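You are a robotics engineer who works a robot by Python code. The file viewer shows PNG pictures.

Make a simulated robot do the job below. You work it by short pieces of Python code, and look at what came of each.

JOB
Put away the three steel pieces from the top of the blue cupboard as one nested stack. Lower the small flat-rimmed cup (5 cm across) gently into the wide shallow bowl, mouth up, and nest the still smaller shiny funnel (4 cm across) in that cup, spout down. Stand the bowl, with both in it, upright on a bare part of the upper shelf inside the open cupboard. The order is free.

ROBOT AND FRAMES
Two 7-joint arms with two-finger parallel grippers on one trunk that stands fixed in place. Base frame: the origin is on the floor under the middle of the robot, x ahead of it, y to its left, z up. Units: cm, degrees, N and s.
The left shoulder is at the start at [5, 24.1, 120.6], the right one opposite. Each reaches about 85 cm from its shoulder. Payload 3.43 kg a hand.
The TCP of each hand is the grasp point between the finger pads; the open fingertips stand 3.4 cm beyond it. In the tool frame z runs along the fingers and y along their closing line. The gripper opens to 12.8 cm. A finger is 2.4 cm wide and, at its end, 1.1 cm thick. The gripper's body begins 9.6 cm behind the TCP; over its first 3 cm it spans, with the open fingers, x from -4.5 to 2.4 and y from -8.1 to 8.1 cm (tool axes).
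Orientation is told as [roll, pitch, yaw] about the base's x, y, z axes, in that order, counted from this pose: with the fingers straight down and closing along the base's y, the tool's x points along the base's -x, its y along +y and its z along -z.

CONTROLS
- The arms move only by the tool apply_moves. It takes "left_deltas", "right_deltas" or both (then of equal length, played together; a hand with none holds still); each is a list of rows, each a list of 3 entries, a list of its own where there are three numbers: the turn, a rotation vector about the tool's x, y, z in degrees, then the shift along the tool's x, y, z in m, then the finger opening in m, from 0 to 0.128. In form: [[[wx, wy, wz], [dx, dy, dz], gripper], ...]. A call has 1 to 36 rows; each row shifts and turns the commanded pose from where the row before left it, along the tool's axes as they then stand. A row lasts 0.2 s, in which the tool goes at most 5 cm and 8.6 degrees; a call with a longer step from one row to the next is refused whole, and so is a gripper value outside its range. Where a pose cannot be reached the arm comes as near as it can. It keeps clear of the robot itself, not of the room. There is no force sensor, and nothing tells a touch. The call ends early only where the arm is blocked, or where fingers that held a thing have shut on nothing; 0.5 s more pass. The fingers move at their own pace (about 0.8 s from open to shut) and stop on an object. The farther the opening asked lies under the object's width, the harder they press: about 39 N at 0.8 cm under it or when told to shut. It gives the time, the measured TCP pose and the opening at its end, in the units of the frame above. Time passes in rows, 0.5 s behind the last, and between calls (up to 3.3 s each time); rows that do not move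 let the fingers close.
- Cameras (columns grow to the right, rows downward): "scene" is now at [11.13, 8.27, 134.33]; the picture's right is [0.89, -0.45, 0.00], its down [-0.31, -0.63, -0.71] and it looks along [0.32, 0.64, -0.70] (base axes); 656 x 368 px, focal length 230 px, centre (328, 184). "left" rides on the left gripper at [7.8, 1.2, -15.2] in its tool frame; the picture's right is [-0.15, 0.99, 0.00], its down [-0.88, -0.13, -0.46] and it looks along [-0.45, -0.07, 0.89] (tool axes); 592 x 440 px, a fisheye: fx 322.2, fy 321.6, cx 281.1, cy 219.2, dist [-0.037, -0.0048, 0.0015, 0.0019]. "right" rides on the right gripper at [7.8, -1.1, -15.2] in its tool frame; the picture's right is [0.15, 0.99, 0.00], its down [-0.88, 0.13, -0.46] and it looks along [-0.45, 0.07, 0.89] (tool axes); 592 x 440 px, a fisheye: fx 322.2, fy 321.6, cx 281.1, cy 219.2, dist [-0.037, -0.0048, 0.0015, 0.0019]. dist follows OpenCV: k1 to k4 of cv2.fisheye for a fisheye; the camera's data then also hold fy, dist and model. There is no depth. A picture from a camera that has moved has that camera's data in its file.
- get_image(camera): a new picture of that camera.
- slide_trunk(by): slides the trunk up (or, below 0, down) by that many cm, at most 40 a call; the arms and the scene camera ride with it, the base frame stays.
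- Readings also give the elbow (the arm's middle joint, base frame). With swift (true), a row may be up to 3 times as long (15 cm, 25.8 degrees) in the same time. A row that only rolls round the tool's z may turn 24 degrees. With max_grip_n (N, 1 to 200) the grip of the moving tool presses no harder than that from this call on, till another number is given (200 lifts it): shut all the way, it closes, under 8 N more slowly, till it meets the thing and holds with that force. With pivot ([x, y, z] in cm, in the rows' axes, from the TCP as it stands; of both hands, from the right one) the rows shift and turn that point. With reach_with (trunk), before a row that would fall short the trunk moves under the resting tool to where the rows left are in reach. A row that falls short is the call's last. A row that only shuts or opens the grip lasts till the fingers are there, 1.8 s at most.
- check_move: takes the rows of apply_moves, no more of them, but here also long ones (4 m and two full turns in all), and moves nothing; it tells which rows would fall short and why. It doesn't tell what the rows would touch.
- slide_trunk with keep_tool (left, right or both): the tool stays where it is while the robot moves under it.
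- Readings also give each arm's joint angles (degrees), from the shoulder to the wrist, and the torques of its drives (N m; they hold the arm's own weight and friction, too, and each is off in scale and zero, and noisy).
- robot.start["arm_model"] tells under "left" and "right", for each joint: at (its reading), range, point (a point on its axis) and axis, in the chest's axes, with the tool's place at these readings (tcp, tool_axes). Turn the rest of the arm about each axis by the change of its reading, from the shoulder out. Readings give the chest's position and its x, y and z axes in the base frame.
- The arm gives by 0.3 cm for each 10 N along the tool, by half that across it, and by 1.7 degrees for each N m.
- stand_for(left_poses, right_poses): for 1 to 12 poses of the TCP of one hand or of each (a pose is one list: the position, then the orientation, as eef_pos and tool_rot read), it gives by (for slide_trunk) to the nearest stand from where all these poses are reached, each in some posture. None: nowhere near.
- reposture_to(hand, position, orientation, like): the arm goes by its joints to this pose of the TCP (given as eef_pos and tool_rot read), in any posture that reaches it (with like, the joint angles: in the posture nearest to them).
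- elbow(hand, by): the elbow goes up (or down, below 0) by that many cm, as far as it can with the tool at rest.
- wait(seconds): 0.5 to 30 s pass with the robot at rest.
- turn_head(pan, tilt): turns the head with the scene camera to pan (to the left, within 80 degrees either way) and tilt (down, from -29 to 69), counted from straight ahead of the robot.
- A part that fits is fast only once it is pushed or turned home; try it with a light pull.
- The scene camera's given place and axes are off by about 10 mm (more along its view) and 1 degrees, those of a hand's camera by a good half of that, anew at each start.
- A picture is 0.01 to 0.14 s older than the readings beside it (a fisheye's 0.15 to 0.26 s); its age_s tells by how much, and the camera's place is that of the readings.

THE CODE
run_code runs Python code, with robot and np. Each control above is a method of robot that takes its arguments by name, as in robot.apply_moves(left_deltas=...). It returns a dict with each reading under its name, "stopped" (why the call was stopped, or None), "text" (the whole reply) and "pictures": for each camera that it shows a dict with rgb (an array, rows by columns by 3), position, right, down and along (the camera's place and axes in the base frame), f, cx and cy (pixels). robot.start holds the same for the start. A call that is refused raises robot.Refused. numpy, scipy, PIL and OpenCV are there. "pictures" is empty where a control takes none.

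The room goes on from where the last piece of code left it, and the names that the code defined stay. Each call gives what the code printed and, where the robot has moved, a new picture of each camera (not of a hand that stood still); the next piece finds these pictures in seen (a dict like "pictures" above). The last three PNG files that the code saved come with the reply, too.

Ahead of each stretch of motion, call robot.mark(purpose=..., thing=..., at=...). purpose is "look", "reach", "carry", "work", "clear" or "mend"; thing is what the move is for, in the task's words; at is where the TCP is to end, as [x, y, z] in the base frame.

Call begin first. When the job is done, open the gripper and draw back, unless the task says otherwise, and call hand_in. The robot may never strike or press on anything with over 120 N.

Request:
begin()

```text
The code runs in /workdir/runs/start0.
t: 0.0
left_eef_pos: [27.67, 41.99, 122.12]
left_tool_rot: [0.0, 0.1, 0.0]
left_width: 12.8
left_joint angles: [23.5, 123.8, 3.5, 109.8, 130.5, -104.2, 18.8]
left_joint torques: [3.56, 8.87, 4.18, -3.39, 0.03, 0.02, 0.03]
left_elbow: [-0.0, 49.73, 137.32]
right_eef_pos: [30.38, 2.84, 122.51]
right_tool_rot: [0.0, 0.1, 0.0]
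right_width: 12.81
right_joint angles: [128.2, 8.2, -82.2, 92.9, 129.1, -99.3, 90.7]
right_joint torques: [10.01, 2.66, 4.47, -3.91, -0.07, 0.03, 0.13]
right_elbow: [29.27, -26.57, 139.78]
trunk travel left (down, up): [-37.7, 2.4]
chest position: [-0.09, 0.0, 120.56]
chest axes: [[1.0, 0.0, 0.0], [0.0, 1.0, 0.0], [0.0, 0.0, 1.0]]
head pan, tilt: [63.5, 44.6]
at 0 s; pictures: scene, right, left
```

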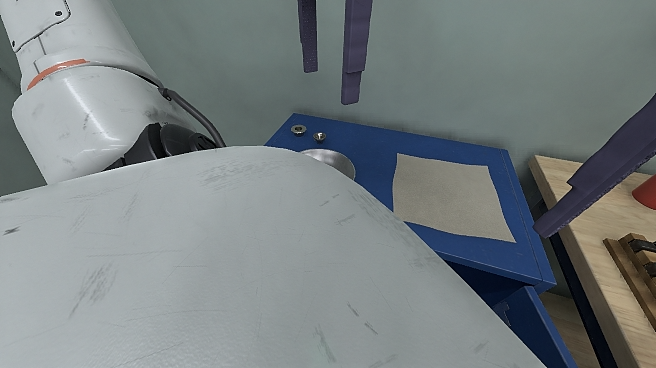

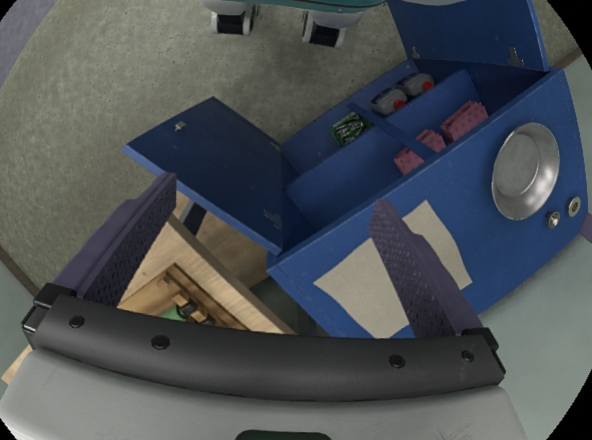

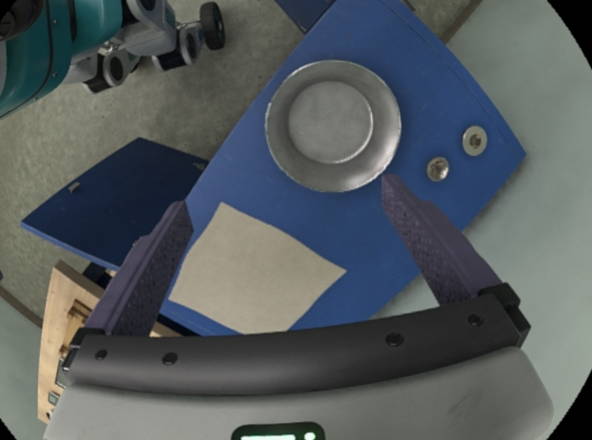

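```python
import numpy as np, cv2, json
from PIL import Image
s=robot.start
print(s.keys())
for k,v in s.items():
    if k not in('pictures',): print(k, v)
for c,p in s['pictures'].items():
    print(c,{k:(v if k!='rgb' else v.shape) for k,v in p.items()})
    Image.fromarray(p['rgb']).resize((p['rgb'].shape[1]*2,p['rgb'].shape[0]*2),Image.LANCZOS).save(f'{c}0.png')
```

```text
dict_keys(['stopped', 'text', 't', 'left_eef_pos', 'left_tool_rot', 'left_width', 'left_joint angles', 'left_joint torques', 'left_elbow', 'right_eef_pos', 'right_tool_rot', 'right_width', 'right_joint angles', 'right_joint torques', 'right_elbow', 'trunk travel left (down, up)', 'chest position', 'chest axes', 'head pan, tilt', 'pictures', 'arm_model'])
stopped None
text t: 0.0
left_eef_pos: [27.67, 41.99, 122.12]
left_tool_rot: [0.0, 0.1, 0.0]
left_width: 12.8
left_joint angles: [23.5, 123.8, 3.5, 109.8, 130.5, -104.2, 18.8]
left_joint torques: [3.56, 8.87, 4.18, -3.39, 0.03, 0.02, 0.03]
left_elbow: [-0.0, 49.73, 137.32]
right_eef_pos: [30.38, 2.84, 122.51]
right_tool_rot: [0.0, 0.1, 0.0]
right_width: 12.81
right_joint angles: [128.2, 8.2, -82.2, 92.9, 129.1, -99.3, 90.7]
right_joint torques: [10.01, 2.66, 4.47, -3.91, -0.07, 0.03, 0.13]
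right_elbow: [29.27, -26.57, 139.78]
trunk travel left (down, up): [-37.7, 2.4]
chest position: [-0.09, 0.0, 120.56]
chest axes: [[1.0, 0.0, 0.0], [0.0, 1.0, 0.0], [0.0, 0.0, 1.0]]
head pan, tilt: [63.5, 44.6]
t 0.0
left_eef_pos [27.67, 41.99, 122.12]
left_tool_rot [0.0, 0.1, 0.0]
left_width 12.8
left_joint angles [23.5, 123.8, 3.5, 109.8, 130.5, -104.2, 18.8]
left_joint torques [3.56, 8.87, 4.18, -3.39, 0.03, 0.02, 0.03]
left_elbow [-0.0, 49.73, 137.32]
right_eef_pos [30.38, 2.84, 122.51]
right_tool_rot [0.0, 0.1, 0.0]
right_width 12.81
right_joint angles [128.2, 8.2, -82.2, 92.9, 129.1, -99.3, 90.7]
right_joint torques [10.01, 2.66, 4.47, -3.91, -0.07, 0.03, 0.13]
right_elbow [29.27, -26.57, 139.78]
trunk travel left (down, up) [-37.7, 2.4]
chest position [-0.09, 0.0, 120.56]
chest axes [[1.0, 0.0, 0.0], [0.0, 1.0, 0.0], [0.0, 0.0, 1.0]]
head pan, tilt [63.5, 44.6]
arm_model {'left': {'at': [23.53, 123.76, 3.46, 109.76, 130.5, -104.21, 18.79], 'range': [[-66.0, 170.0], [-23.0, 147.0], [-147.0, 147.0], [2.0, 144.0], [-164.0, 164.0], [-115.0, 115.0], [-172.0, 172.0]], 'point': [[5.0, 17.67, 0.0], [5.0, 24.11, 0.0], [2.94, 31.85, 4.74], [-0.09, 49.82, 16.68], [8.91, 48.36, 20.3], [27.63, 41.99, 25.32], [27.63, 41.99, 19.82]], 'axis': [[0.0, -1.0, 0.0], [0.9169, 0.0, 0.3992], [0.2218, -0.8314, -0.5095], [0.3866, 0.5546, -0.7368], [-0.9175, 0.3126, -0.246], [-0.3225, -0.9466, -0.0002], [-0.0006, -0.0001, 1.0]], 'slides': [False, False, False, False, False, False, False], 'tcp': [27.64, 41.99, 1.72], 'tool_axes': [[-1.0, 0.0004, -0.0006], [0.0004, 1.0, 0.0001], [0.0006, 0.0001, -1.0]]}, 'right': {'at': [128.24, 8.16, -82.18, 92.91, 129.05, -99.3, 90.73], 'range': [[-66.0, 170.0], [-23.0, 147.0], [-147.0, 147.0], [2.0, 144.0], [-164.0, 164.0], [-115.0, 115.0], [-172.0, 172.0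]], 'point': [[5.0, -17.68, 0.0], [5.0, -24.12, 0.0], [12.23, -25.43, 5.7], [29.15, -26.55, 19.38], [30.58, -17.26, 22.19], [30.31, 2.86, 25.5], [30.31, 2.87, 20.0]], 'axis': [[0.0, -1.0, 0.0], [0.619, 0.0, -0.7854], [0.7775, -0.1419, 0.6127], [-0.6284, -0.1347, 0.7662], [-0.0133, 0.9866, 0.1625], [0.9999, 0.0135, 0.0001], [0.0001, 0.001, -1.0]], 'slides': [False, False, False, False, False, False, False], 'tcp': [30.31, 2.89, 1.9], 'tool_axes': [[-1.0, -0.0007, -0.0001], [-0.0007, 1.0, 0.001], [0.0001, 0.001, -1.0]]}}
scene {'position': array([ 11.13,   8.27, 134.33]), 'right': array([ 0.8948, -0.4465,  0.    ]), 'down': array([-0.3133, -0.6278, -0.7126]), 'along': array([ 0.3182,  0.6376, -0.7016]), 'f': 229.8, 'cx': 328.0, 'cy': 184.0, 'age_s': 0.109, 'rgb': (368, 656, 3)}
right {'position': array([ 22.58,   1.76, 137.59]), 'right': array([-0.1465,  0.9892,  0.0011]), 'down': array([0.8807, 0.13  , 0.4556]), 'along': array([ 0.4506,  0.0677, -0.8902]), 'f': 322.2, 'cx': 281.1, 'cy': 219.2, 'fy': 321.6, 'dist': array([-0.037 , -0.0048,  0.0015,  0.0019]), 'model': 'fisheye', 'age_s': 0.167, 'rgb': (440, 592, 3)}
left {'position': array([ 19.86,  43.17, 137.46]), 'right': array([0.1463, 0.9893, 0.0015]), 'down': array([ 0.8801, -0.1309,  0.4562]), 'along': array([ 0.4516, -0.0654, -0.8899]), 'f': 322.2, 'cx': 281.1, 'cy': 219.2, 'fy': 321.6, 'dist': array([-0.037 , -0.0048,  0.0015,  0.0019]), 'model': 'fisheye', 'age_s': 0.236, 'rgb': (440, 592, 3)}
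at 0 s; pictures: scene0.png, right0.png, left0.png
```

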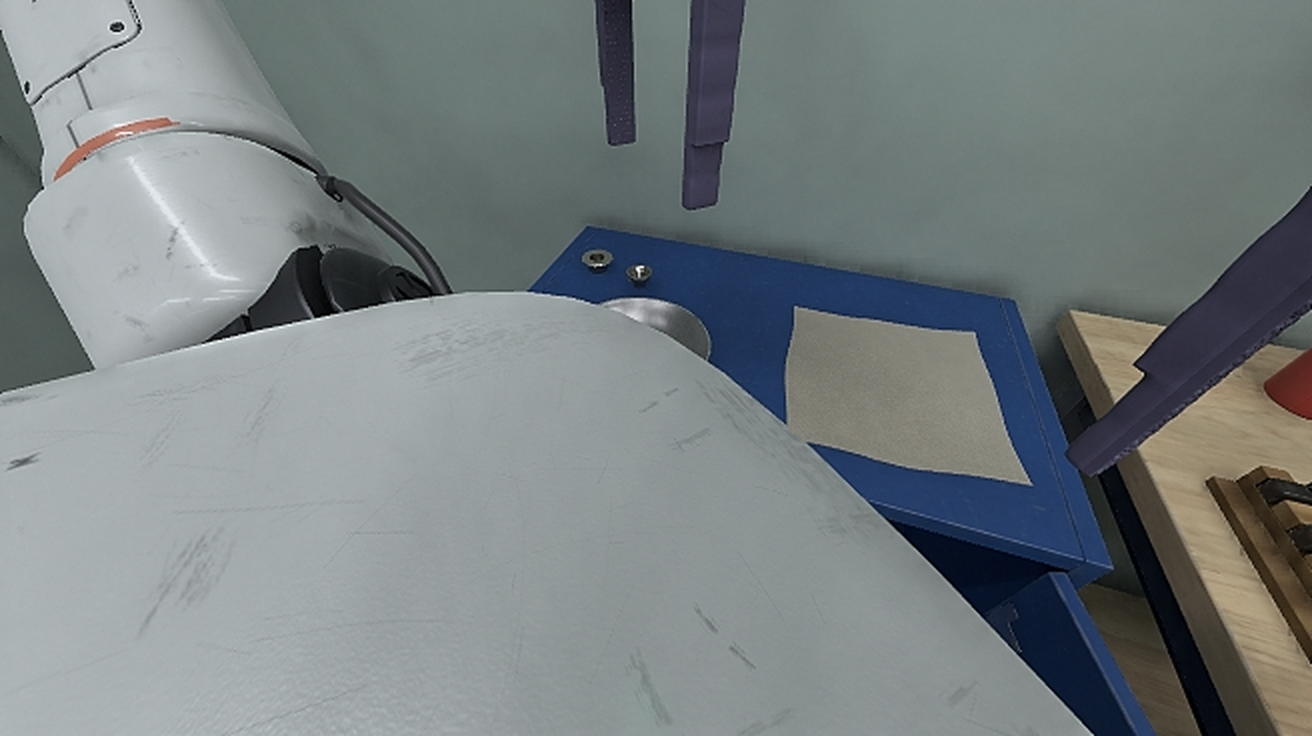

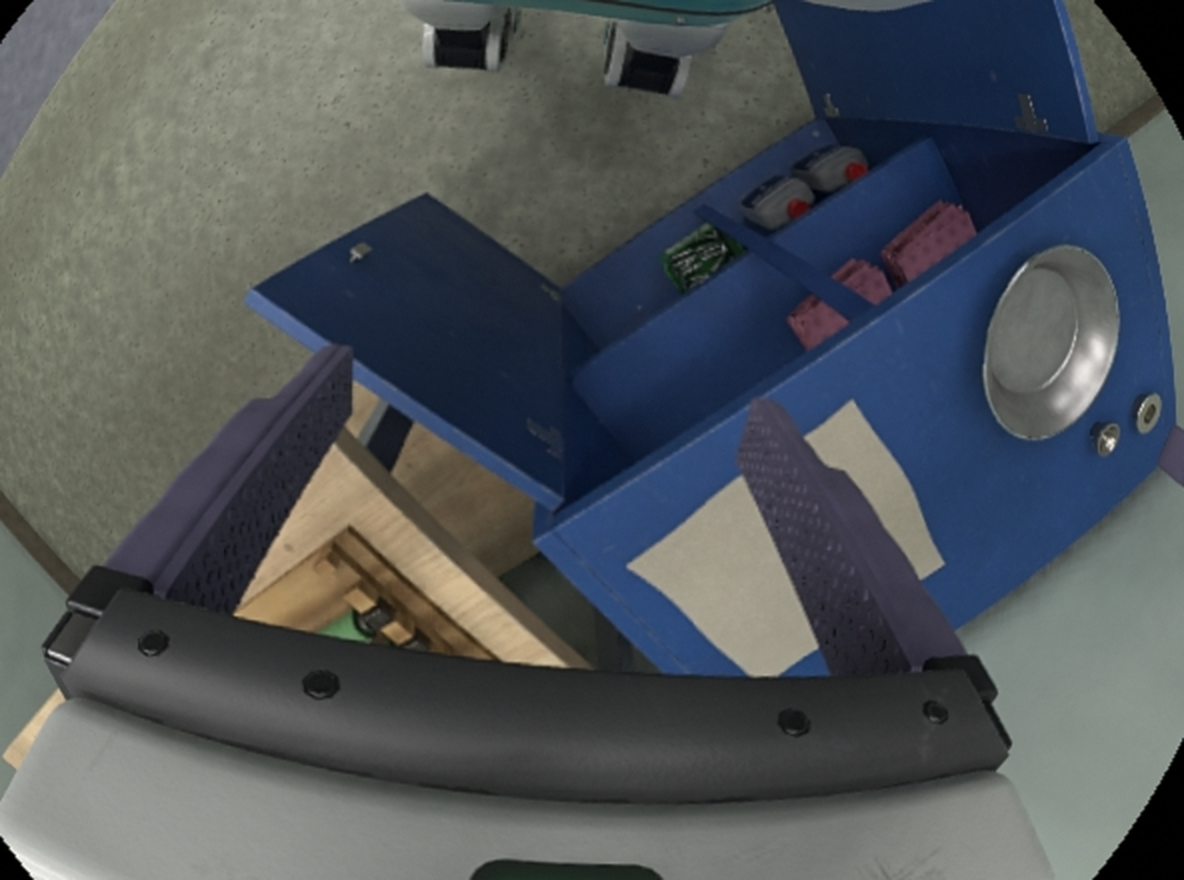

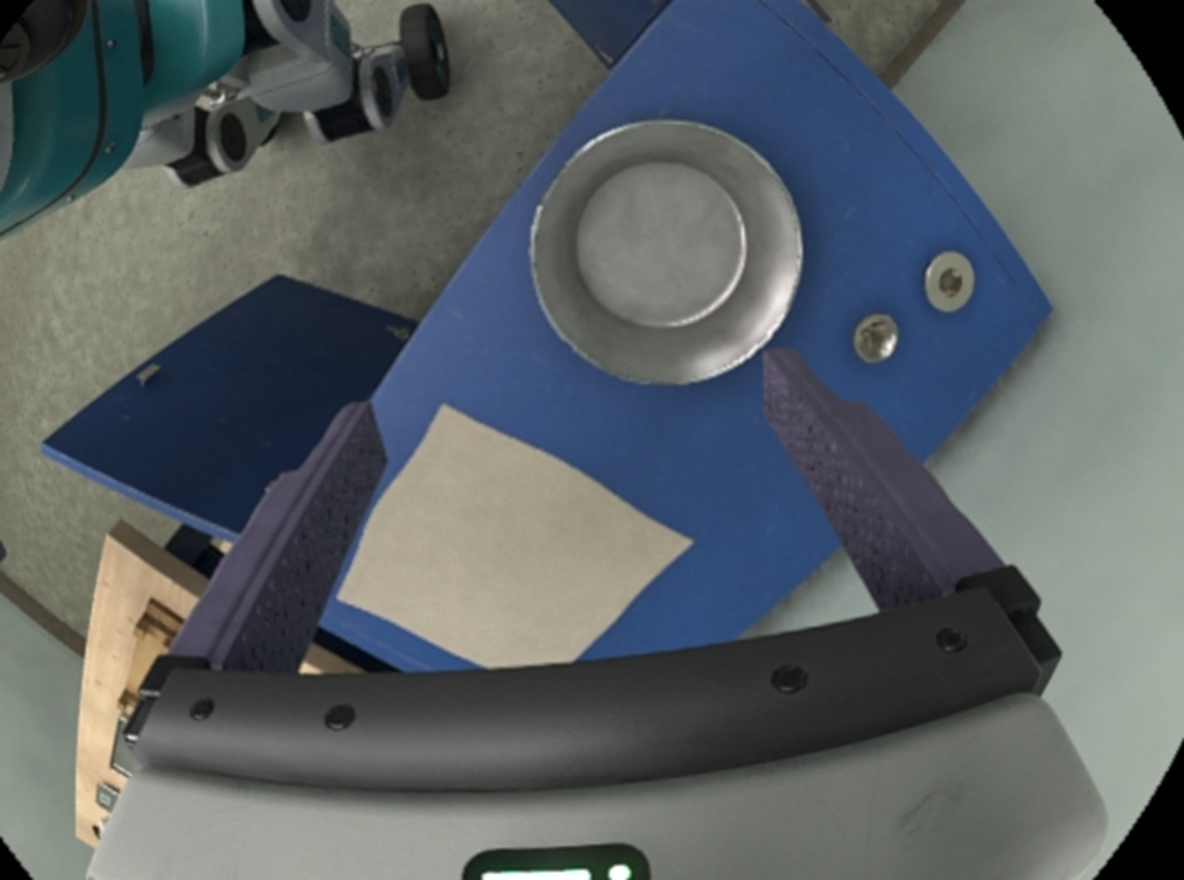

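```python
P0=s['pictures']
def ray(p,u,v):
    if p.get('model')=='fisheye':
        K=np.array([[p['f'],0,p['cx']],[0,p['fy'],p['cy']],[0,0,1.]])
        xd=(u-p['cx'])/p['f']; yd=(v-p['cy'])/p['fy']
        td=np.hypot(xd,yd); th=td; k=p['dist']
        for i in range(20):
            f=th*(1+k[0]*th**2+k[1]*th**4+k[2]*th**6+k[3]*th**8)-td
            df=1+3*k[0]*th**2+5*k[1]*th**4+7*k[2]*th**6+9*k[3]*th**8
            th-=f/df
        d=np.array([np.sin(th)*xd/max(td,1e-9),np.sin(th)*yd/max(td,1e-9),np.cos(th)])
    else:
        d=np.array([(u-p['cx'])/p['f'],(v-p['cy'])/p['f'],1.]); d/=np.linalg.norm(d)
    w=d[0]*np.array(p['right'])+d[1]*np.array(p['down'])+d[2]*np.array(p['along'])
    return np.array(p['position'],float),w/np.linalg.norm(w)
def proj(p,X):
    X=np.atleast_2d(np.array(X,float))-np.array(p['position'])
    x=X@np.array(p['right']);y=X@np.array(p['down']);z=X@np.array(p['along'])
    if p.get('model')=='fisheye':
        r=np.hypot(x,y); th=np.arctan2(r,z);k=p['dist']
        td=th*(1+k[0]*th**2+k[1]*th**4+k[2]*th**6+k[3]*th**8)
        return np.c_[p['cx']+p['f']*td*x/np.maximum(r,1e-9),p['cy']+p['fy']*td*y/np.maximum(r,1e-9)]
    return np.c_[p['cx']+p['f']*x/z,p['cy']+p['f']*y/z]
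def tri(obs):
    A=np.zeros((3,3));b=np.zeros(3);R=[]
    for p,u,v in obs:
        o,d=ray(p,u,v);M=np.eye(3)-np.outer(d,d);A+=M;b+=M@o;R.append((o,M))
    X=np.linalg.solve(A,b)
    return X.round(2),[round(float(np.linalg.norm(M@(X-o))),2) for o,M in R]
def onz(p,u,v,z):
    o,d=ray(p,u,v);return (o+d*(z-o[2])/d[2]).round(2)
def crop(p,u0,v0,u1,v1,k,name,pts=None,gain=1.0):
    im=np.clip(p['rgb'][v0:v1,u0:u1].astype(float)*gain,0,255).astype(np.uint8)
    im=cv2.resize(im,None,fx=k,fy=k,interpolation=cv2.INTER_CUBIC)
    if pts is not None:
        for (u,v) in pts:
            cv2.circle(im,(int(round((u-u0+.5)*k-.5)),int(round((v-v0+.5)*k-.5))),1,(255,0,0),-1)
    Image.fromarray(im).save(name)
L,R,S=P0['left'],P0['right'],P0['scene']
print('cup',tri([(L,474.5,140.5),(R,574,206),(S,298,129.3)]))
print('funnel',tri([(L,438,169),(R,553.5,219),(S,319.3,135.6)]))
print('corner back left',tri([(L,526,154),(S,293,113)]))
print('corner front right',tri([(R,267,271),(S,556,284)]))
print('cloth c1',tri([(L,222,202),(R,426,200)]))
print('cloth c2',tri([(L,346,271),(R,472,282),(S,397,153)]))
print('cloth c3',tri([(L,169,299),(R,313.5,283),(S,515.5,242.5)]))
crop(L,410,110,510,200,10,'a.png')
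crop(S,275,110,365,185,12,'b.png')
crop(R,480,110,592,240,8,'c.png')
```

```text
cup (array([32.54, 73.01, 92.65]), [0.41, 0.94, 0.81])
funnel (array([36.89, 65.65, 93.07]), [0.28, 1.0, 0.85])
corner back left (array([35.58, 86.08, 92.69]), [0.33, 0.33])
corner front right (array([57.6 ,  4.62, 90.2 ]), [0.26, 0.26])
cloth c1 (array([39.67, 30.37, 89.1 ]), [0.09, 0.09])
cloth c2 (array([56.02, 49.91, 90.55]), [0.03, 0.65, 0.65])
cloth c3 (array([59.52, 13.77, 89.68]), [0.32, 0.27, 0.45])
at 0 s; pictures: a.png, b.png, c.png
```

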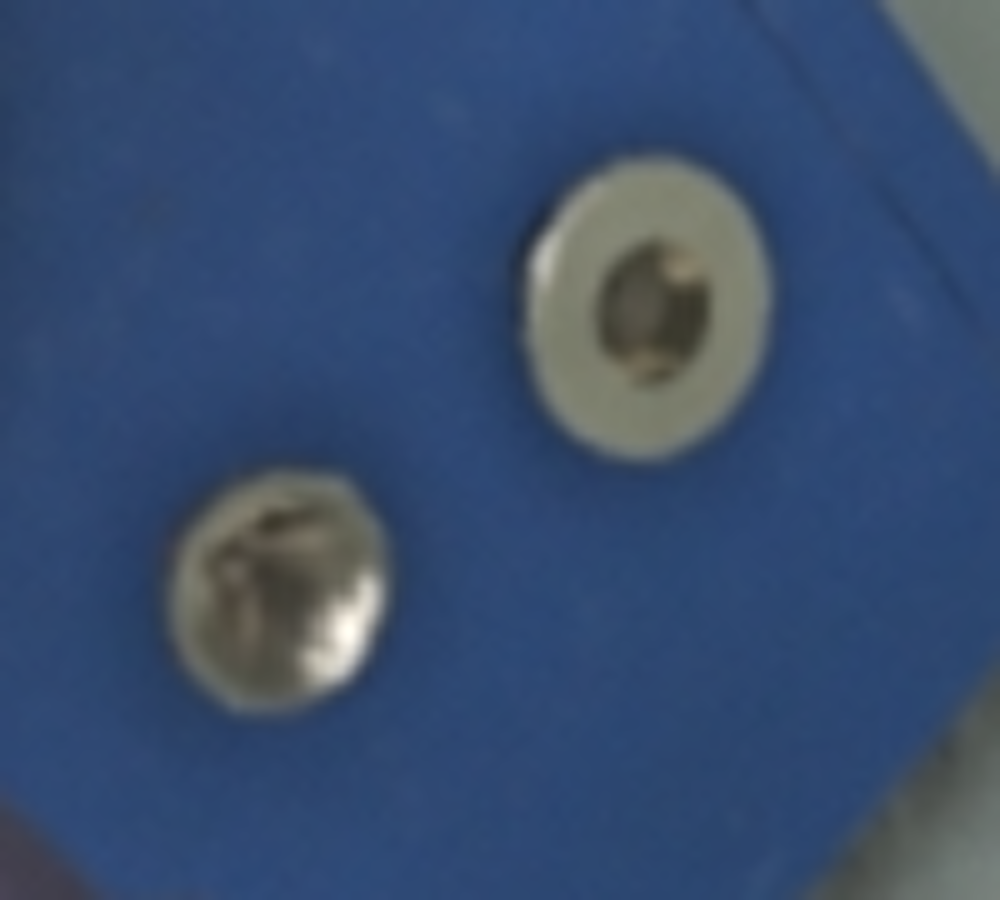

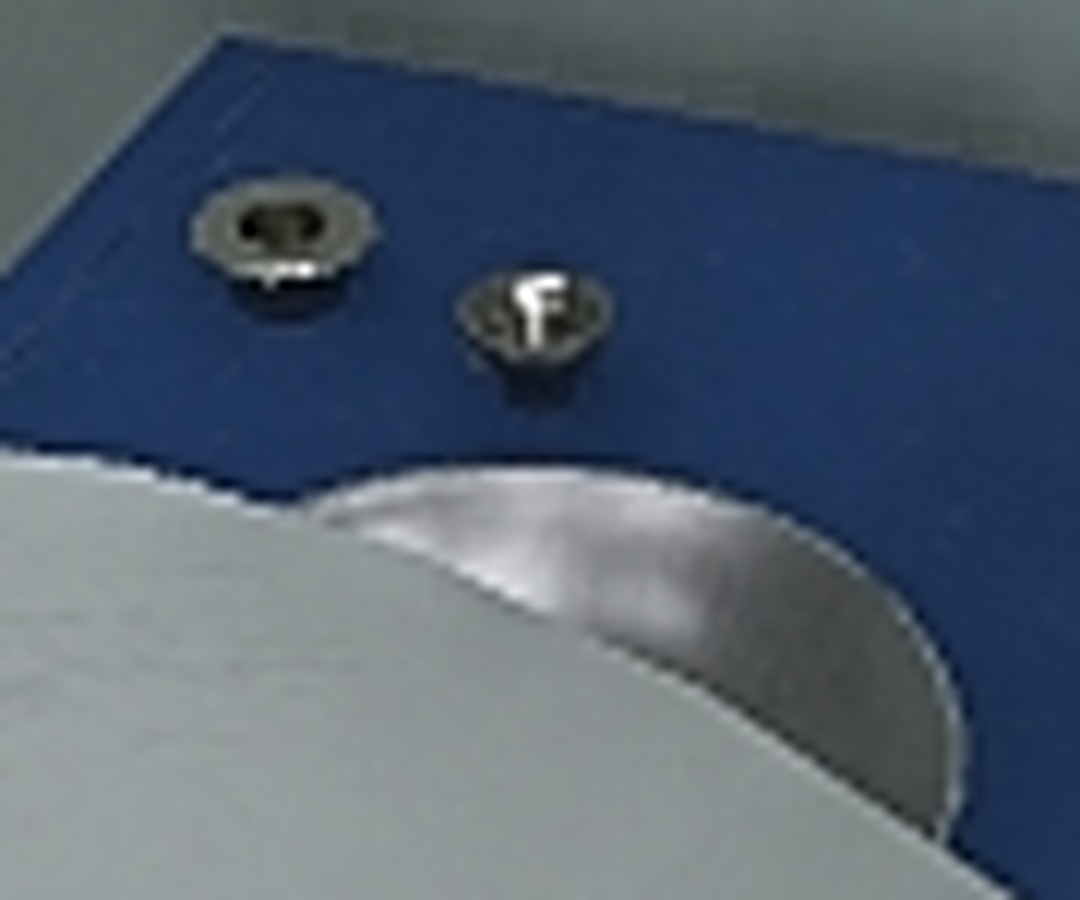

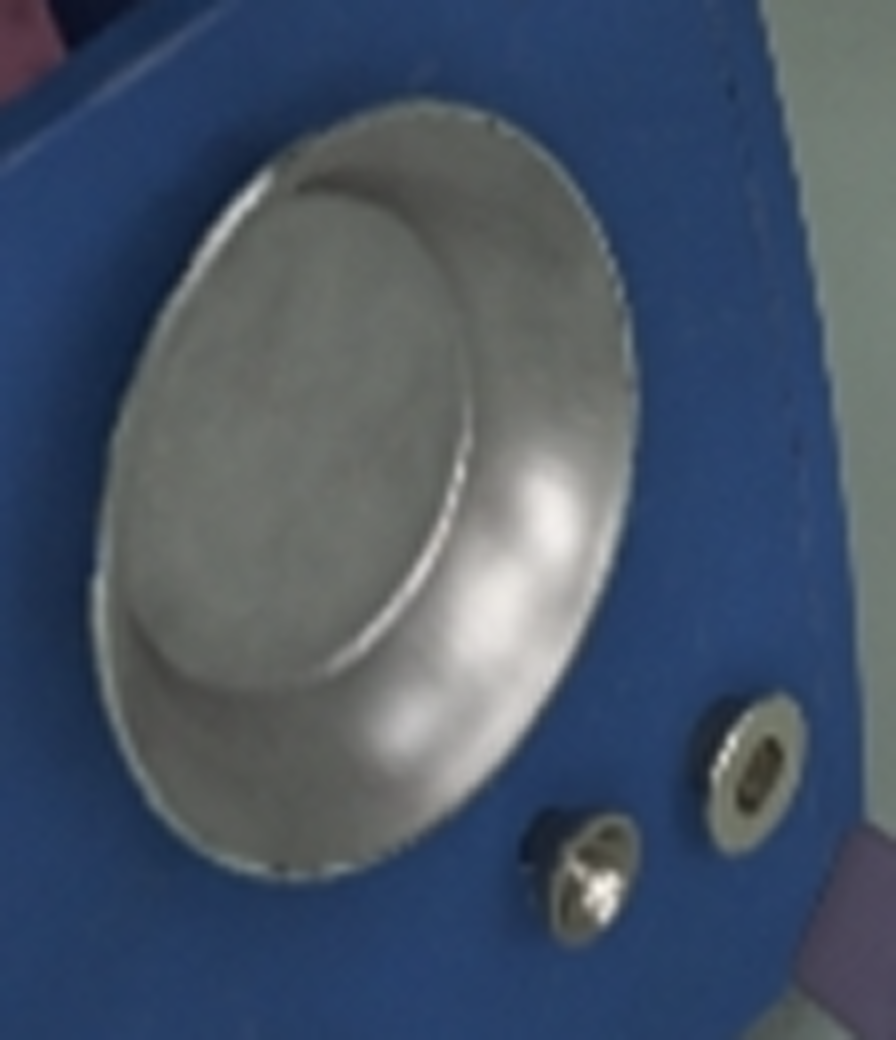

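```python
def avg(cam,n=6):
    ims=[]
    for i in range(n):
        p=robot.get_image(camera=cam)['pictures'][cam]; ims.append(p['rgb'].astype(float))
    p=dict(p); p['rgb']=np.clip(np.mean(ims,0)+.5,0,255).astype(np.uint8); return p
L=avg('left');R=avg('right');S=avg('scene')
print(L['position'],R['position'],S['position'])
def ortho(p,z,x0,x1,y0,y1,k,name,gain=1.0):
    # picture: up = +x, left = +y
    xs=np.arange(x1,x0,-1/k);ys=np.arange(y1,y0,-1/k)
    Y,X=np.meshgrid(ys,xs)
    uv=proj(p,np.c_[X.ravel(),Y.ravel(),np.full(X.size,z)]).astype(np.float32)
    im=cv2.remap(p['rgb'],uv[:,0].reshape(X.shape),uv[:,1].reshape(X.shape),cv2.INTER_CUBIC)
    im=np.clip(im*gain,0,255).astype(np.uint8).copy()
    for x in range(int(np.ceil(x0/10))*10,int(x1)+1,10):
        r=int((x1-x)*k);cv2.line(im,(0,r),(im.shape[1],r),(255,255,0),1);cv2.putText(im,f'x{x}',(2,r-2),0,.45,(255,255,255),1)
    for y in range(int(np.ceil(y0/10))*10,int(y1)+1,10):
        c=int((y1-y)*k);cv2.line(im,(c,0),(c,im.shape[0]),(255,255,0),1);cv2.putText(im,f'y{y}',(c+2,12),0,.45,(255,255,255),1)
    Image.fromarray(im).save(name);return im
a=ortho(L,90,-30,100,-40,100,7,'a.png')
b=ortho(R,90,-30,100,-40,100,7,'b.png')
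crop(R,250,30,570,290,4,'c.png',gain=1.8)
```

```text
[ 19.86  43.17 137.46] [ 22.58   1.76 137.59] [ 11.13   8.27 134.33]
at 0 s; pictures: a.png, b.png, c.png
```

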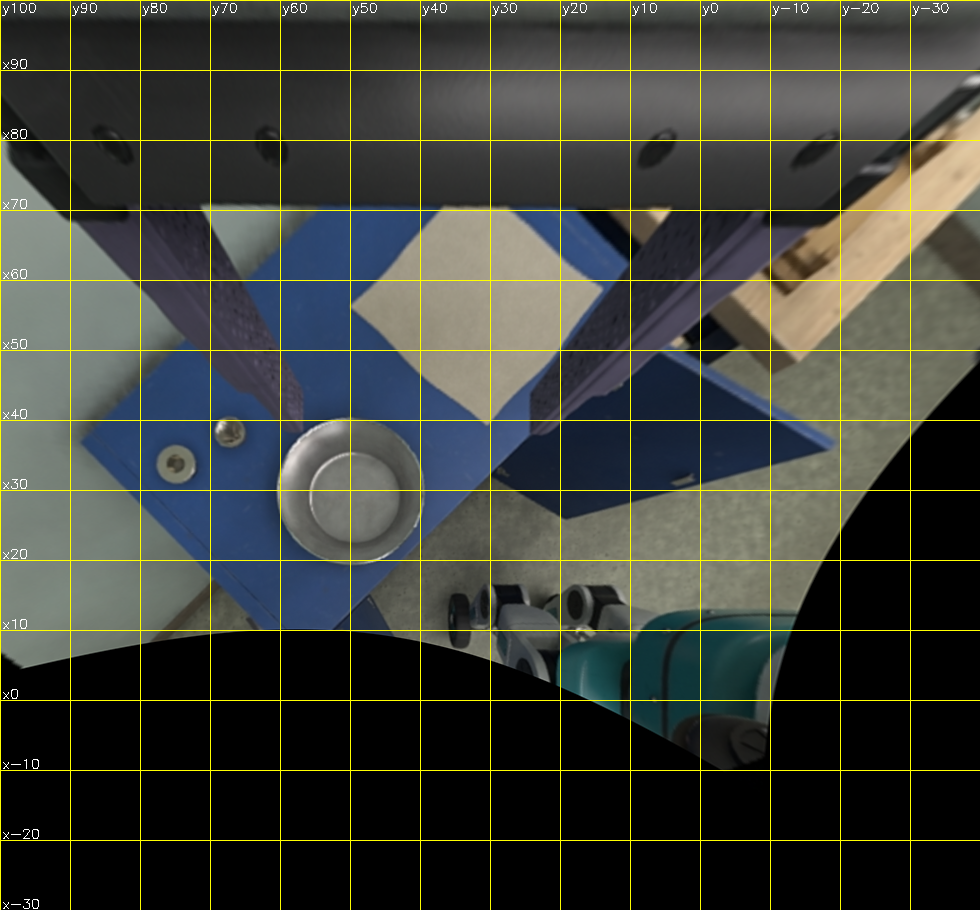

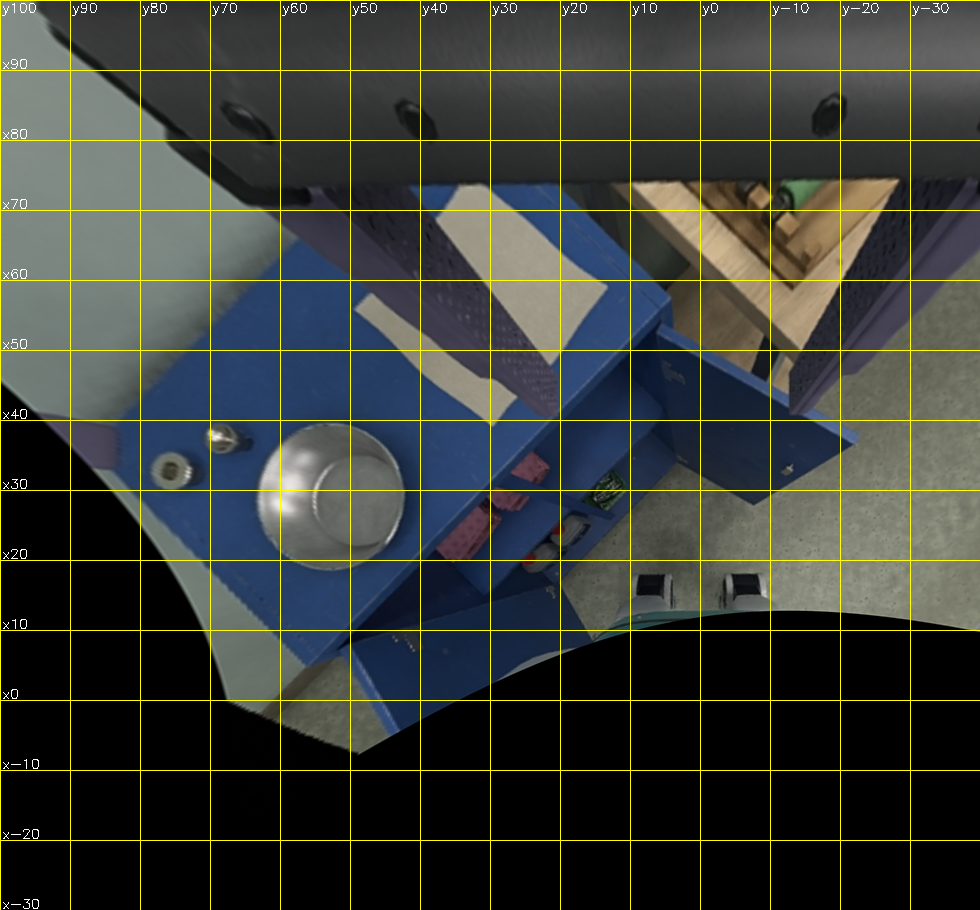

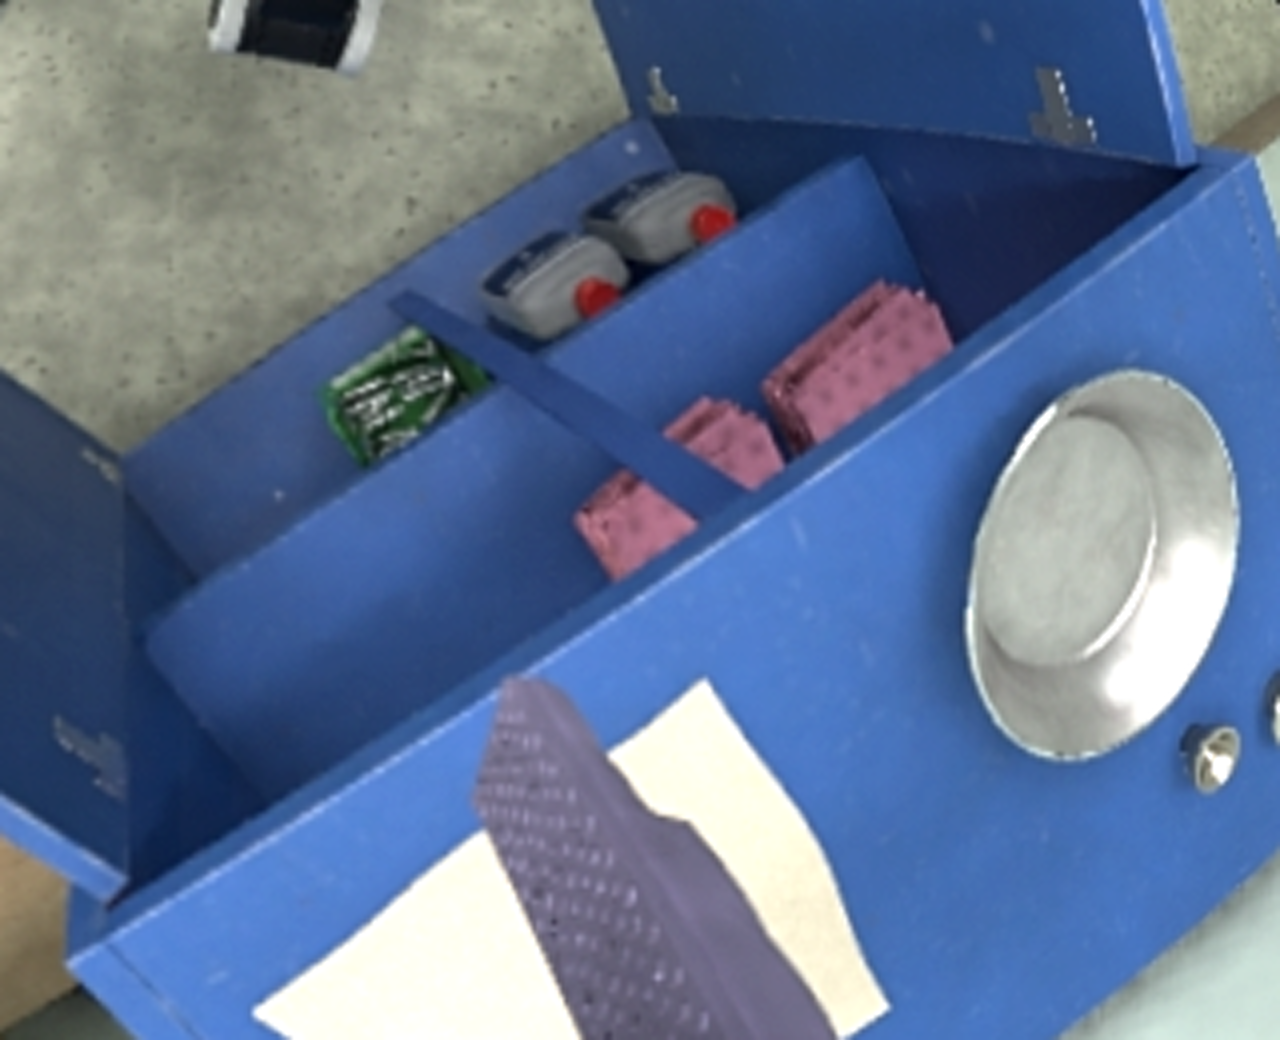

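```python
def cp(x,y,u0=250,v0=30,k=4): return (u0+(x+.5)/k-.5, v0+(y+.5)/k-.5)
A=onz(R,*cp(70,965),90);B=onz(R,*cp(1253,155),90)
print(A,B,np.linalg.norm(A-B))
U=(B-A)/np.linalg.norm(B-A);W=np.array([U[1],-U[0],0]);print(U,W,np.degrees(np.arctan2(W[1],W[0])))
def toC(X): d=np.array(X)-A; return np.array([d@U,d@W,X[2]]).round(2)
def fromC(u,w,z): X=A+u*U+w*W; X=X.copy(); X[2]=z; return X
def onpl(p,u,v,n,c):
    o,d=ray(p,u,v); t=(c-(o-A)@n)/(d@n); return o+t*d
print('cam in C',toC(R['position']),toC(L['position']),toC(S['position']))
print('shoulders',toC([5,24.1,120]),toC([5,-24.1,120]),toC([0,0,0]))
for nm,px in dict(open_top_right=(108,910),open_top_left=(1196,168),bot_right=(122,462),bot_left=(648,118),post_top_r=(700,525),post_top_l=(752,492),post_bot_r=(388,302),post_bot_l=(408,290)).items():
    print(nm,toC(onpl(R,*cp(*px),W,0)),toC(onpl(R,*cp(*px),W,1.5)))
wid=np.linalg.norm(A-B)
for nm,px,c in [('shelf FR',(146,645),2),('shelf FR low',(146,625),2),('shelf R',(268,803),2),('shelf FL',(864,158),wid-2),('shelf L',(925,280),wid-2),('bot R',(195,580),2),('bot L',(678,168),wid-2)]:
    print(nm,toC(onpl(R,*cp(*px),U,c)))
print('door R top tip',tri([(R,124,148),(L,21,224)]),toC(tri([(R,124,148),(L,21,224)])[0]))
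print('door R bottom tip',tri([(R,213,96.5),(L,138.5,137)]),toC(tri([(R,213,96.5),(L,138.5,137)])[0]))
crop(L,255,50,415,205,6,'a.png')
```

```text
[57.56  4.41 90.  ] [ 4.82 56.21 90.  ] 73.92393117252355
[-0.71343608  0.70072031  0.        ] [0.70072031 0.71343608 0.        ] 45.51517678690447
cam in C [ 23.1  -26.4  137.59] [ 54.06   1.24 137.46] [ 35.83 -29.78 134.33]
shoulders [ 51.3  -22.78 120.  ] [ 17.52 -57.17 120.  ] [ 37.98 -43.48   0.  ]
open_top_right [ 2.16  0.   87.39] [ 0.97  1.5  84.54]
open_top_left [71.25 -0.   87.4 ] [73.98  1.5  84.54]
bot_right [ 2.79 -0.    2.83] [ 1.64  1.5  -4.83]
bot_left [71.47  0.    6.87] [74.22  1.5  -0.56]
post_top_r [34.45 -0.   87.57] [35.09  1.5  84.73]
post_top_l [37.33  0.   87.78] [38.13  1.5  84.95]
post_bot_r [35.07 -0.   13.58] [35.74  1.5   6.53]
post_bot_l [37.35  0.   14.13] [38.16  1.5   7.11]
shelf FR [ 2.    4.22 45.9 ]
shelf FR low [ 2.    4.34 41.4 ]
shelf R [ 2.   20.63 47.36]
shelf FL [71.92  3.3  47.38]
shelf L [71.92 14.46 47.93]
bot R [ 2.   13.87  8.45]
bot L [71.92  6.64  5.6 ]
door R top tip (array([ 38.38, -24.42,  85.62]), [0.32, 0.32]) [ -6.52 -34.01  85.62]
door R bottom tip (array([ 37.36, -24.57,   3.16]), [0.41, 0.41]) [ -5.9  -34.83   3.16]
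at 0 s; pictures: a.png
```

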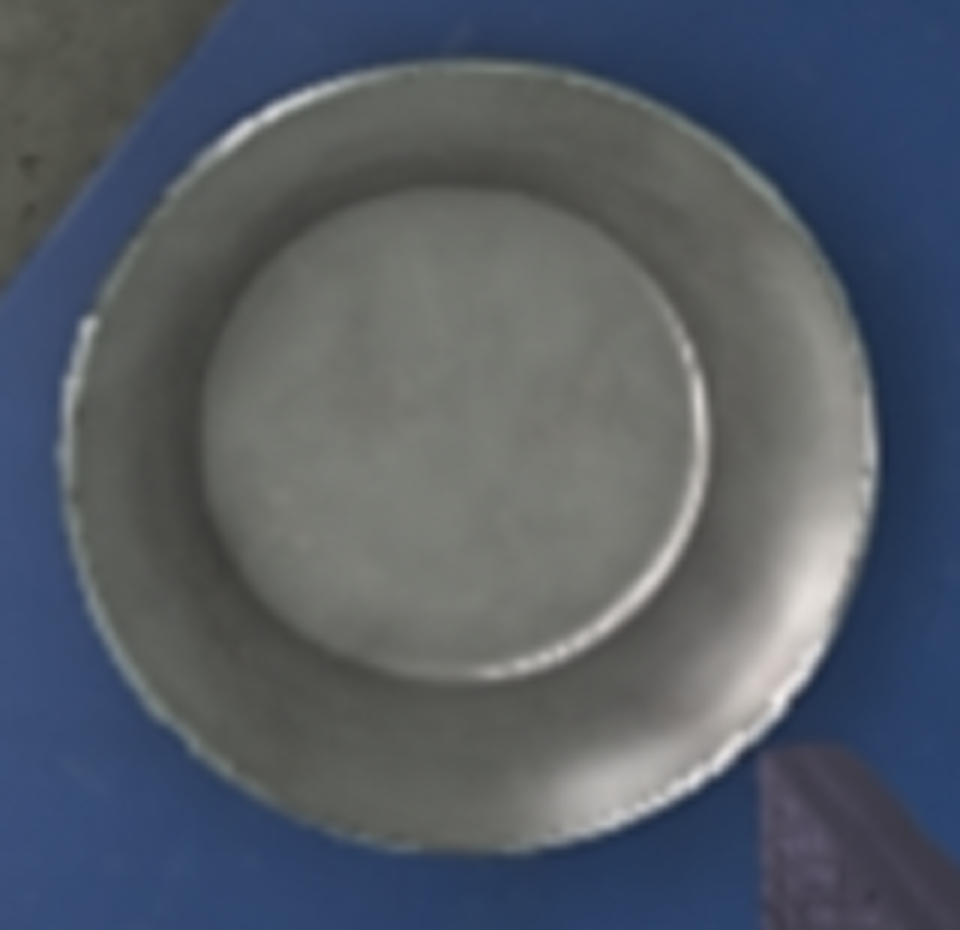

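```python
from scipy.optimize import least_squares
from scipy.ndimage import map_coordinates
def edgepts(p,c,r,z,dr=1.5,n=72,angs=None):
    # blue/steel border along radial lines
    im=p['rgb'].astype(float); bl=(im[...,2]-im[...,0])/(im.sum(2)+30)
    out=[]
    for a in (np.linspace(0,2*np.pi,n,endpoint=False) if angs is None else angs):
        rs=np.linspace(r-dr,r+dr,61)
        uv=proj(p,np.c_[c[0]+rs*np.cos(a),c[1]+rs*np.sin(a),np.full(61,z)])
        v=map_coordinates(bl,[uv[:,1],uv[:,0]],order=1)
        red=map_coordinates(im[...,0],[uv[:,1],uv[:,0]],order=1)
        if v[-5:].mean()<0.15 or v[:5].mean()>0.08: continue
        t=(v[-5:].mean()+v[:5].mean())/2
        i=np.argmax(v>t)
        g=-np.gradient(red); lo=max(i-12,0); g=g[lo:i+12].clip(0)**2
        j=lo+(g*np.arange(len(g))).sum()/g.sum()
        out.append([np.interp(j,np.arange(61),uv[:,0]),np.interp(j,np.arange(61),uv[:,1])])
    return np.array(out)
def fitcirc(obs,x0,fixz=None,fixr=None):
    rays=[ray(p,*uv) for p,pts in obs for uv in pts]
    O=np.array([r[0] for r in rays]);D=np.array([r[1] for r in rays])
    def f(x):
        z=x[2] if fixz is None else fixz; r=x[3] if fixr is None else fixr
        X=O+D*((z-O[:,2])/D[:,2])[:,None]
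        return np.r_[np.hypot(X[:,0]-x[0],X[:,1]-x[1])-r,(x[2]-z),(x[3]-r)]
    r=least_squares(f,x0,loss='soft_l1',f_scale=.1);return r.x.round(2),round(float(np.std(r.fun)),3)
eL=edgepts(L,(29,49.4),9.5,94);eR=edgepts(R,(28.7,48.7),9.5,94);eS=edgepts(S,(29,49.4),9.5,94,dr=2.5)
print(len(eL),len(eR),len(eS))
print('rim',fitcirc([(L,eL),(R,eR)],[29,49,94,9.5]))
for z in(93,94,95): print(z,fitcirc([(L,eL)],[29,49,94,9.5],z),fitcirc([(R,eR)],[29,49,94,9.5],z))
fl=[cp(x,y,255,50,6) for x,y in [(202,430),(455,186),(704,430),(460,678),(278,255),(632,255),(632,608),(275,605)]]
fr=[cp(x,y,480,110,8) for x,y in [(305,190),(400,215),(455,300),(468,420),(420,580),(330,672),(250,692),(165,665),(130,610)]]
print('floor',fitcirc([(L,fl),(R,fr)],[29,49,91,6]))
for nm,c,r in (('cup',(32.7,73),2.5),('fun',(37,65.7),2)):
    e1=edgepts(L,c,r,93,dr=1.0);e2=edgepts(R,(c[0]-.8,c[1]-1),r,93,dr=1.2)
    print(nm,[fitcirc([(L,e1)],[*c,93,r],z) for z in (92,93)])
print('bowl C',toC([29,49.4,94]))
for px in [(577,520),(615,578),(706,400),(765,388),(885,285)]: print('pink',toC(onz(R,*cp(*px),47.5)),toC(onz(R,*cp(*px),52)))
crop(L,255,50,415,205,6,'a.png',eL);crop(R,480,110,592,240,8,'b.png',eR)
```

```text
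66 72 29
rim (array([28.86, 49.41, 93.17,  9.82]), 0.211)
93 (array([29.23, 49.5 , 93.  ,  9.87]), 0.05) (array([28.68, 49.58, 93.  ,  9.85]), 0.096)
94 (array([29.02, 49.35, 94.  ,  9.65]), 0.049) (array([28.54, 48.5 , 94.  ,  9.63]), 0.094)
95 (array([28.81, 49.21, 95.  ,  9.43]), 0.048) (array([28.41, 47.43, 95.  ,  9.4 ]), 0.091)
floor (array([28.85, 49.49, 89.32,  6.53]), 0.183)
cup [(array([33.16, 73.56, 92.  ,  2.63]), 0.029), (array([32.87, 72.89, 93.  ,  2.57]), 0.028)]
fun [(array([37.57, 66.21, 92.  ,  2.09]), 0.046), (array([37.18, 65.7 , 93.  ,  2.04]), 0.045)]
bowl C [51.9  12.08 94.  ]
pink [34.92 14.86 47.5 ] [34.33 12.8  52.  ]
pink [35.23 20.81 47.5 ] [34.62 18.45 52.  ]
pink [48.93 12.6  47.5 ] [47.63 10.65 52.  ]
pink [53.94 14.54 47.5 ] [52.4  12.49 52.  ]
pink [68.23 13.04 47.5 ] [65.98 11.08 52.  ]
at 0 s; pictures: a.png, b.png
```

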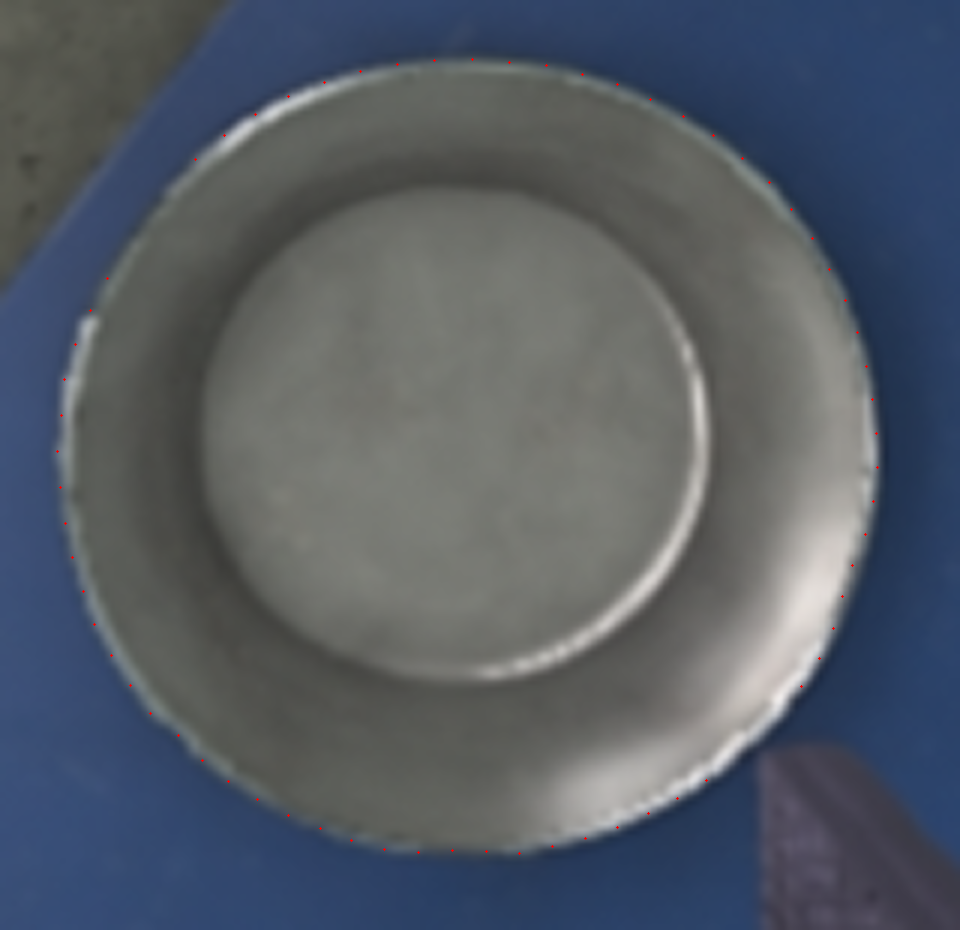

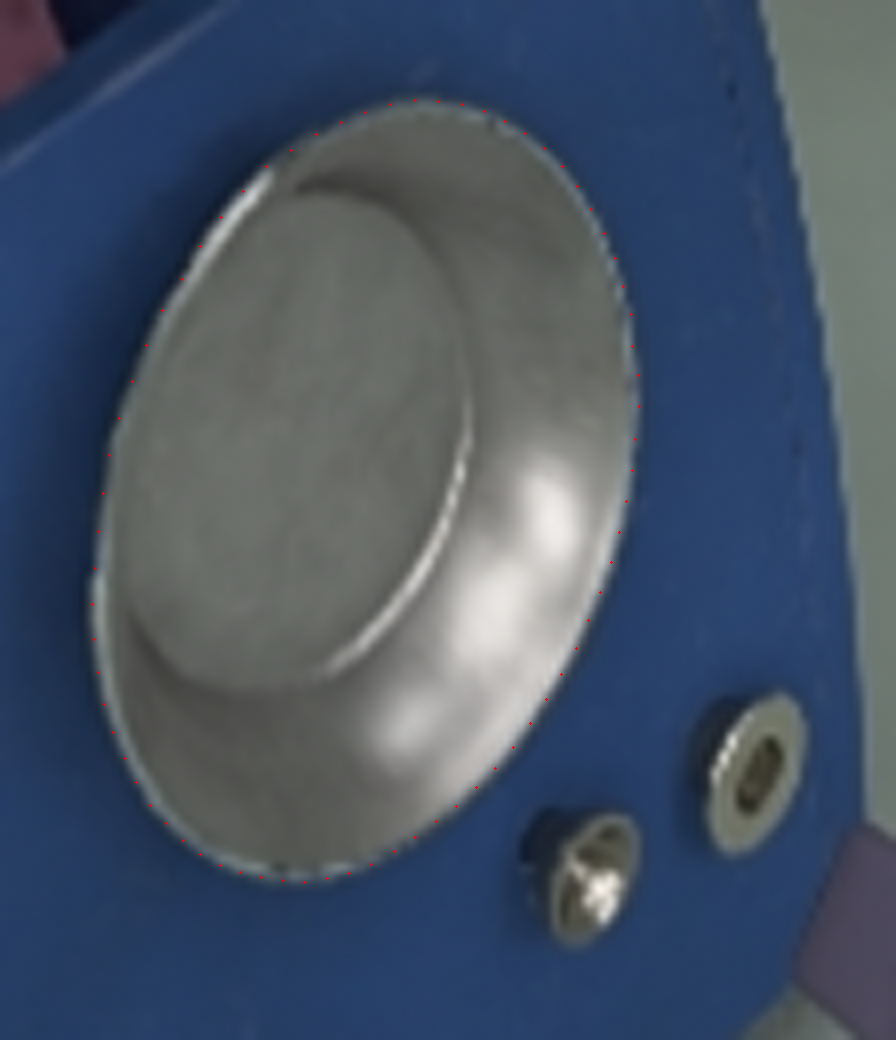

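```python
from scipy.spatial.transform import Rotation as Rot, Slerp
from scipy.interpolate import CubicSpline, PchipInterpolator
R0=np.diag([-1.,1,-1])
def rpy2R(a): return Rot.from_euler('xyz',a,degrees=True).as_matrix()@R0
def R2rpy(M): return Rot.from_matrix(M@R0).as_euler('xyz',degrees=True).round(2)
last=dict(s)
def pose(h,r=None):
    r=r or last; return np.array(r[h+'_eef_pos'],float),rpy2R(r[h+'_tool_rot'])
def torows(Ps,Rs,Gs):
    rows=[]
    for i in range(1,len(Ps)):
        w=Rot.from_matrix(Rs[i-1].T@Rs[i]).as_rotvec(degrees=True)
        d=Rs[i-1].T@(Ps[i]-Ps[i-1])/100
        rows.append([[float(x) for x in w],[float(x) for x in d],float(np.clip(Gs[i]/100,0,.128))])
    return rows
def show(r,hs=('left','right')):
    print('t',r['t'],'stopped',r['stopped'],'chest',r['chest position'])
    for h in hs: print(h,r[h+'_eef_pos'],r[h+'_tool_rot'],'w',r[h+'_width'],'q',r[h+'_joint angles'],'tau',r[h+'_joint torques'],'elb',r[h+'_elbow'])
for h,p,nm in(('left',L,'a.png'),('right',R,'b.png')):
    t,M=pose(h)
    pts=[t+M@np.array([x,y,z]) for y in(-6.4,6.4) for x in(-1.2,0,1.2) for z in (3.4,0,-3)]+[t+M@np.array([1.2,y,3.4]) for y in(-7.5,7.5)]
    uv=proj(p,pts)
    crop(p,90,160,490,340,4,nm,uv,gain=1.6)
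print(robot.stand_for(left_poses=[[33,73.3,93.5,0,0,0],[33,73.3,103,0,0,0],[37.4,66,93.5,0,0,0],[29,49.4,94,0,0,0]])['text'])
t,M=pose('left')
print(robot.check_move(left_deltas=torows([t,np.array([33,73.3,103]),np.array([33,73.3,93])],[M,R0,R0],[8,8,8]))['text'])
```

```text
by: 0.0
every row is in reach
at 0 s; pictures: scene, a.png, b.png
```

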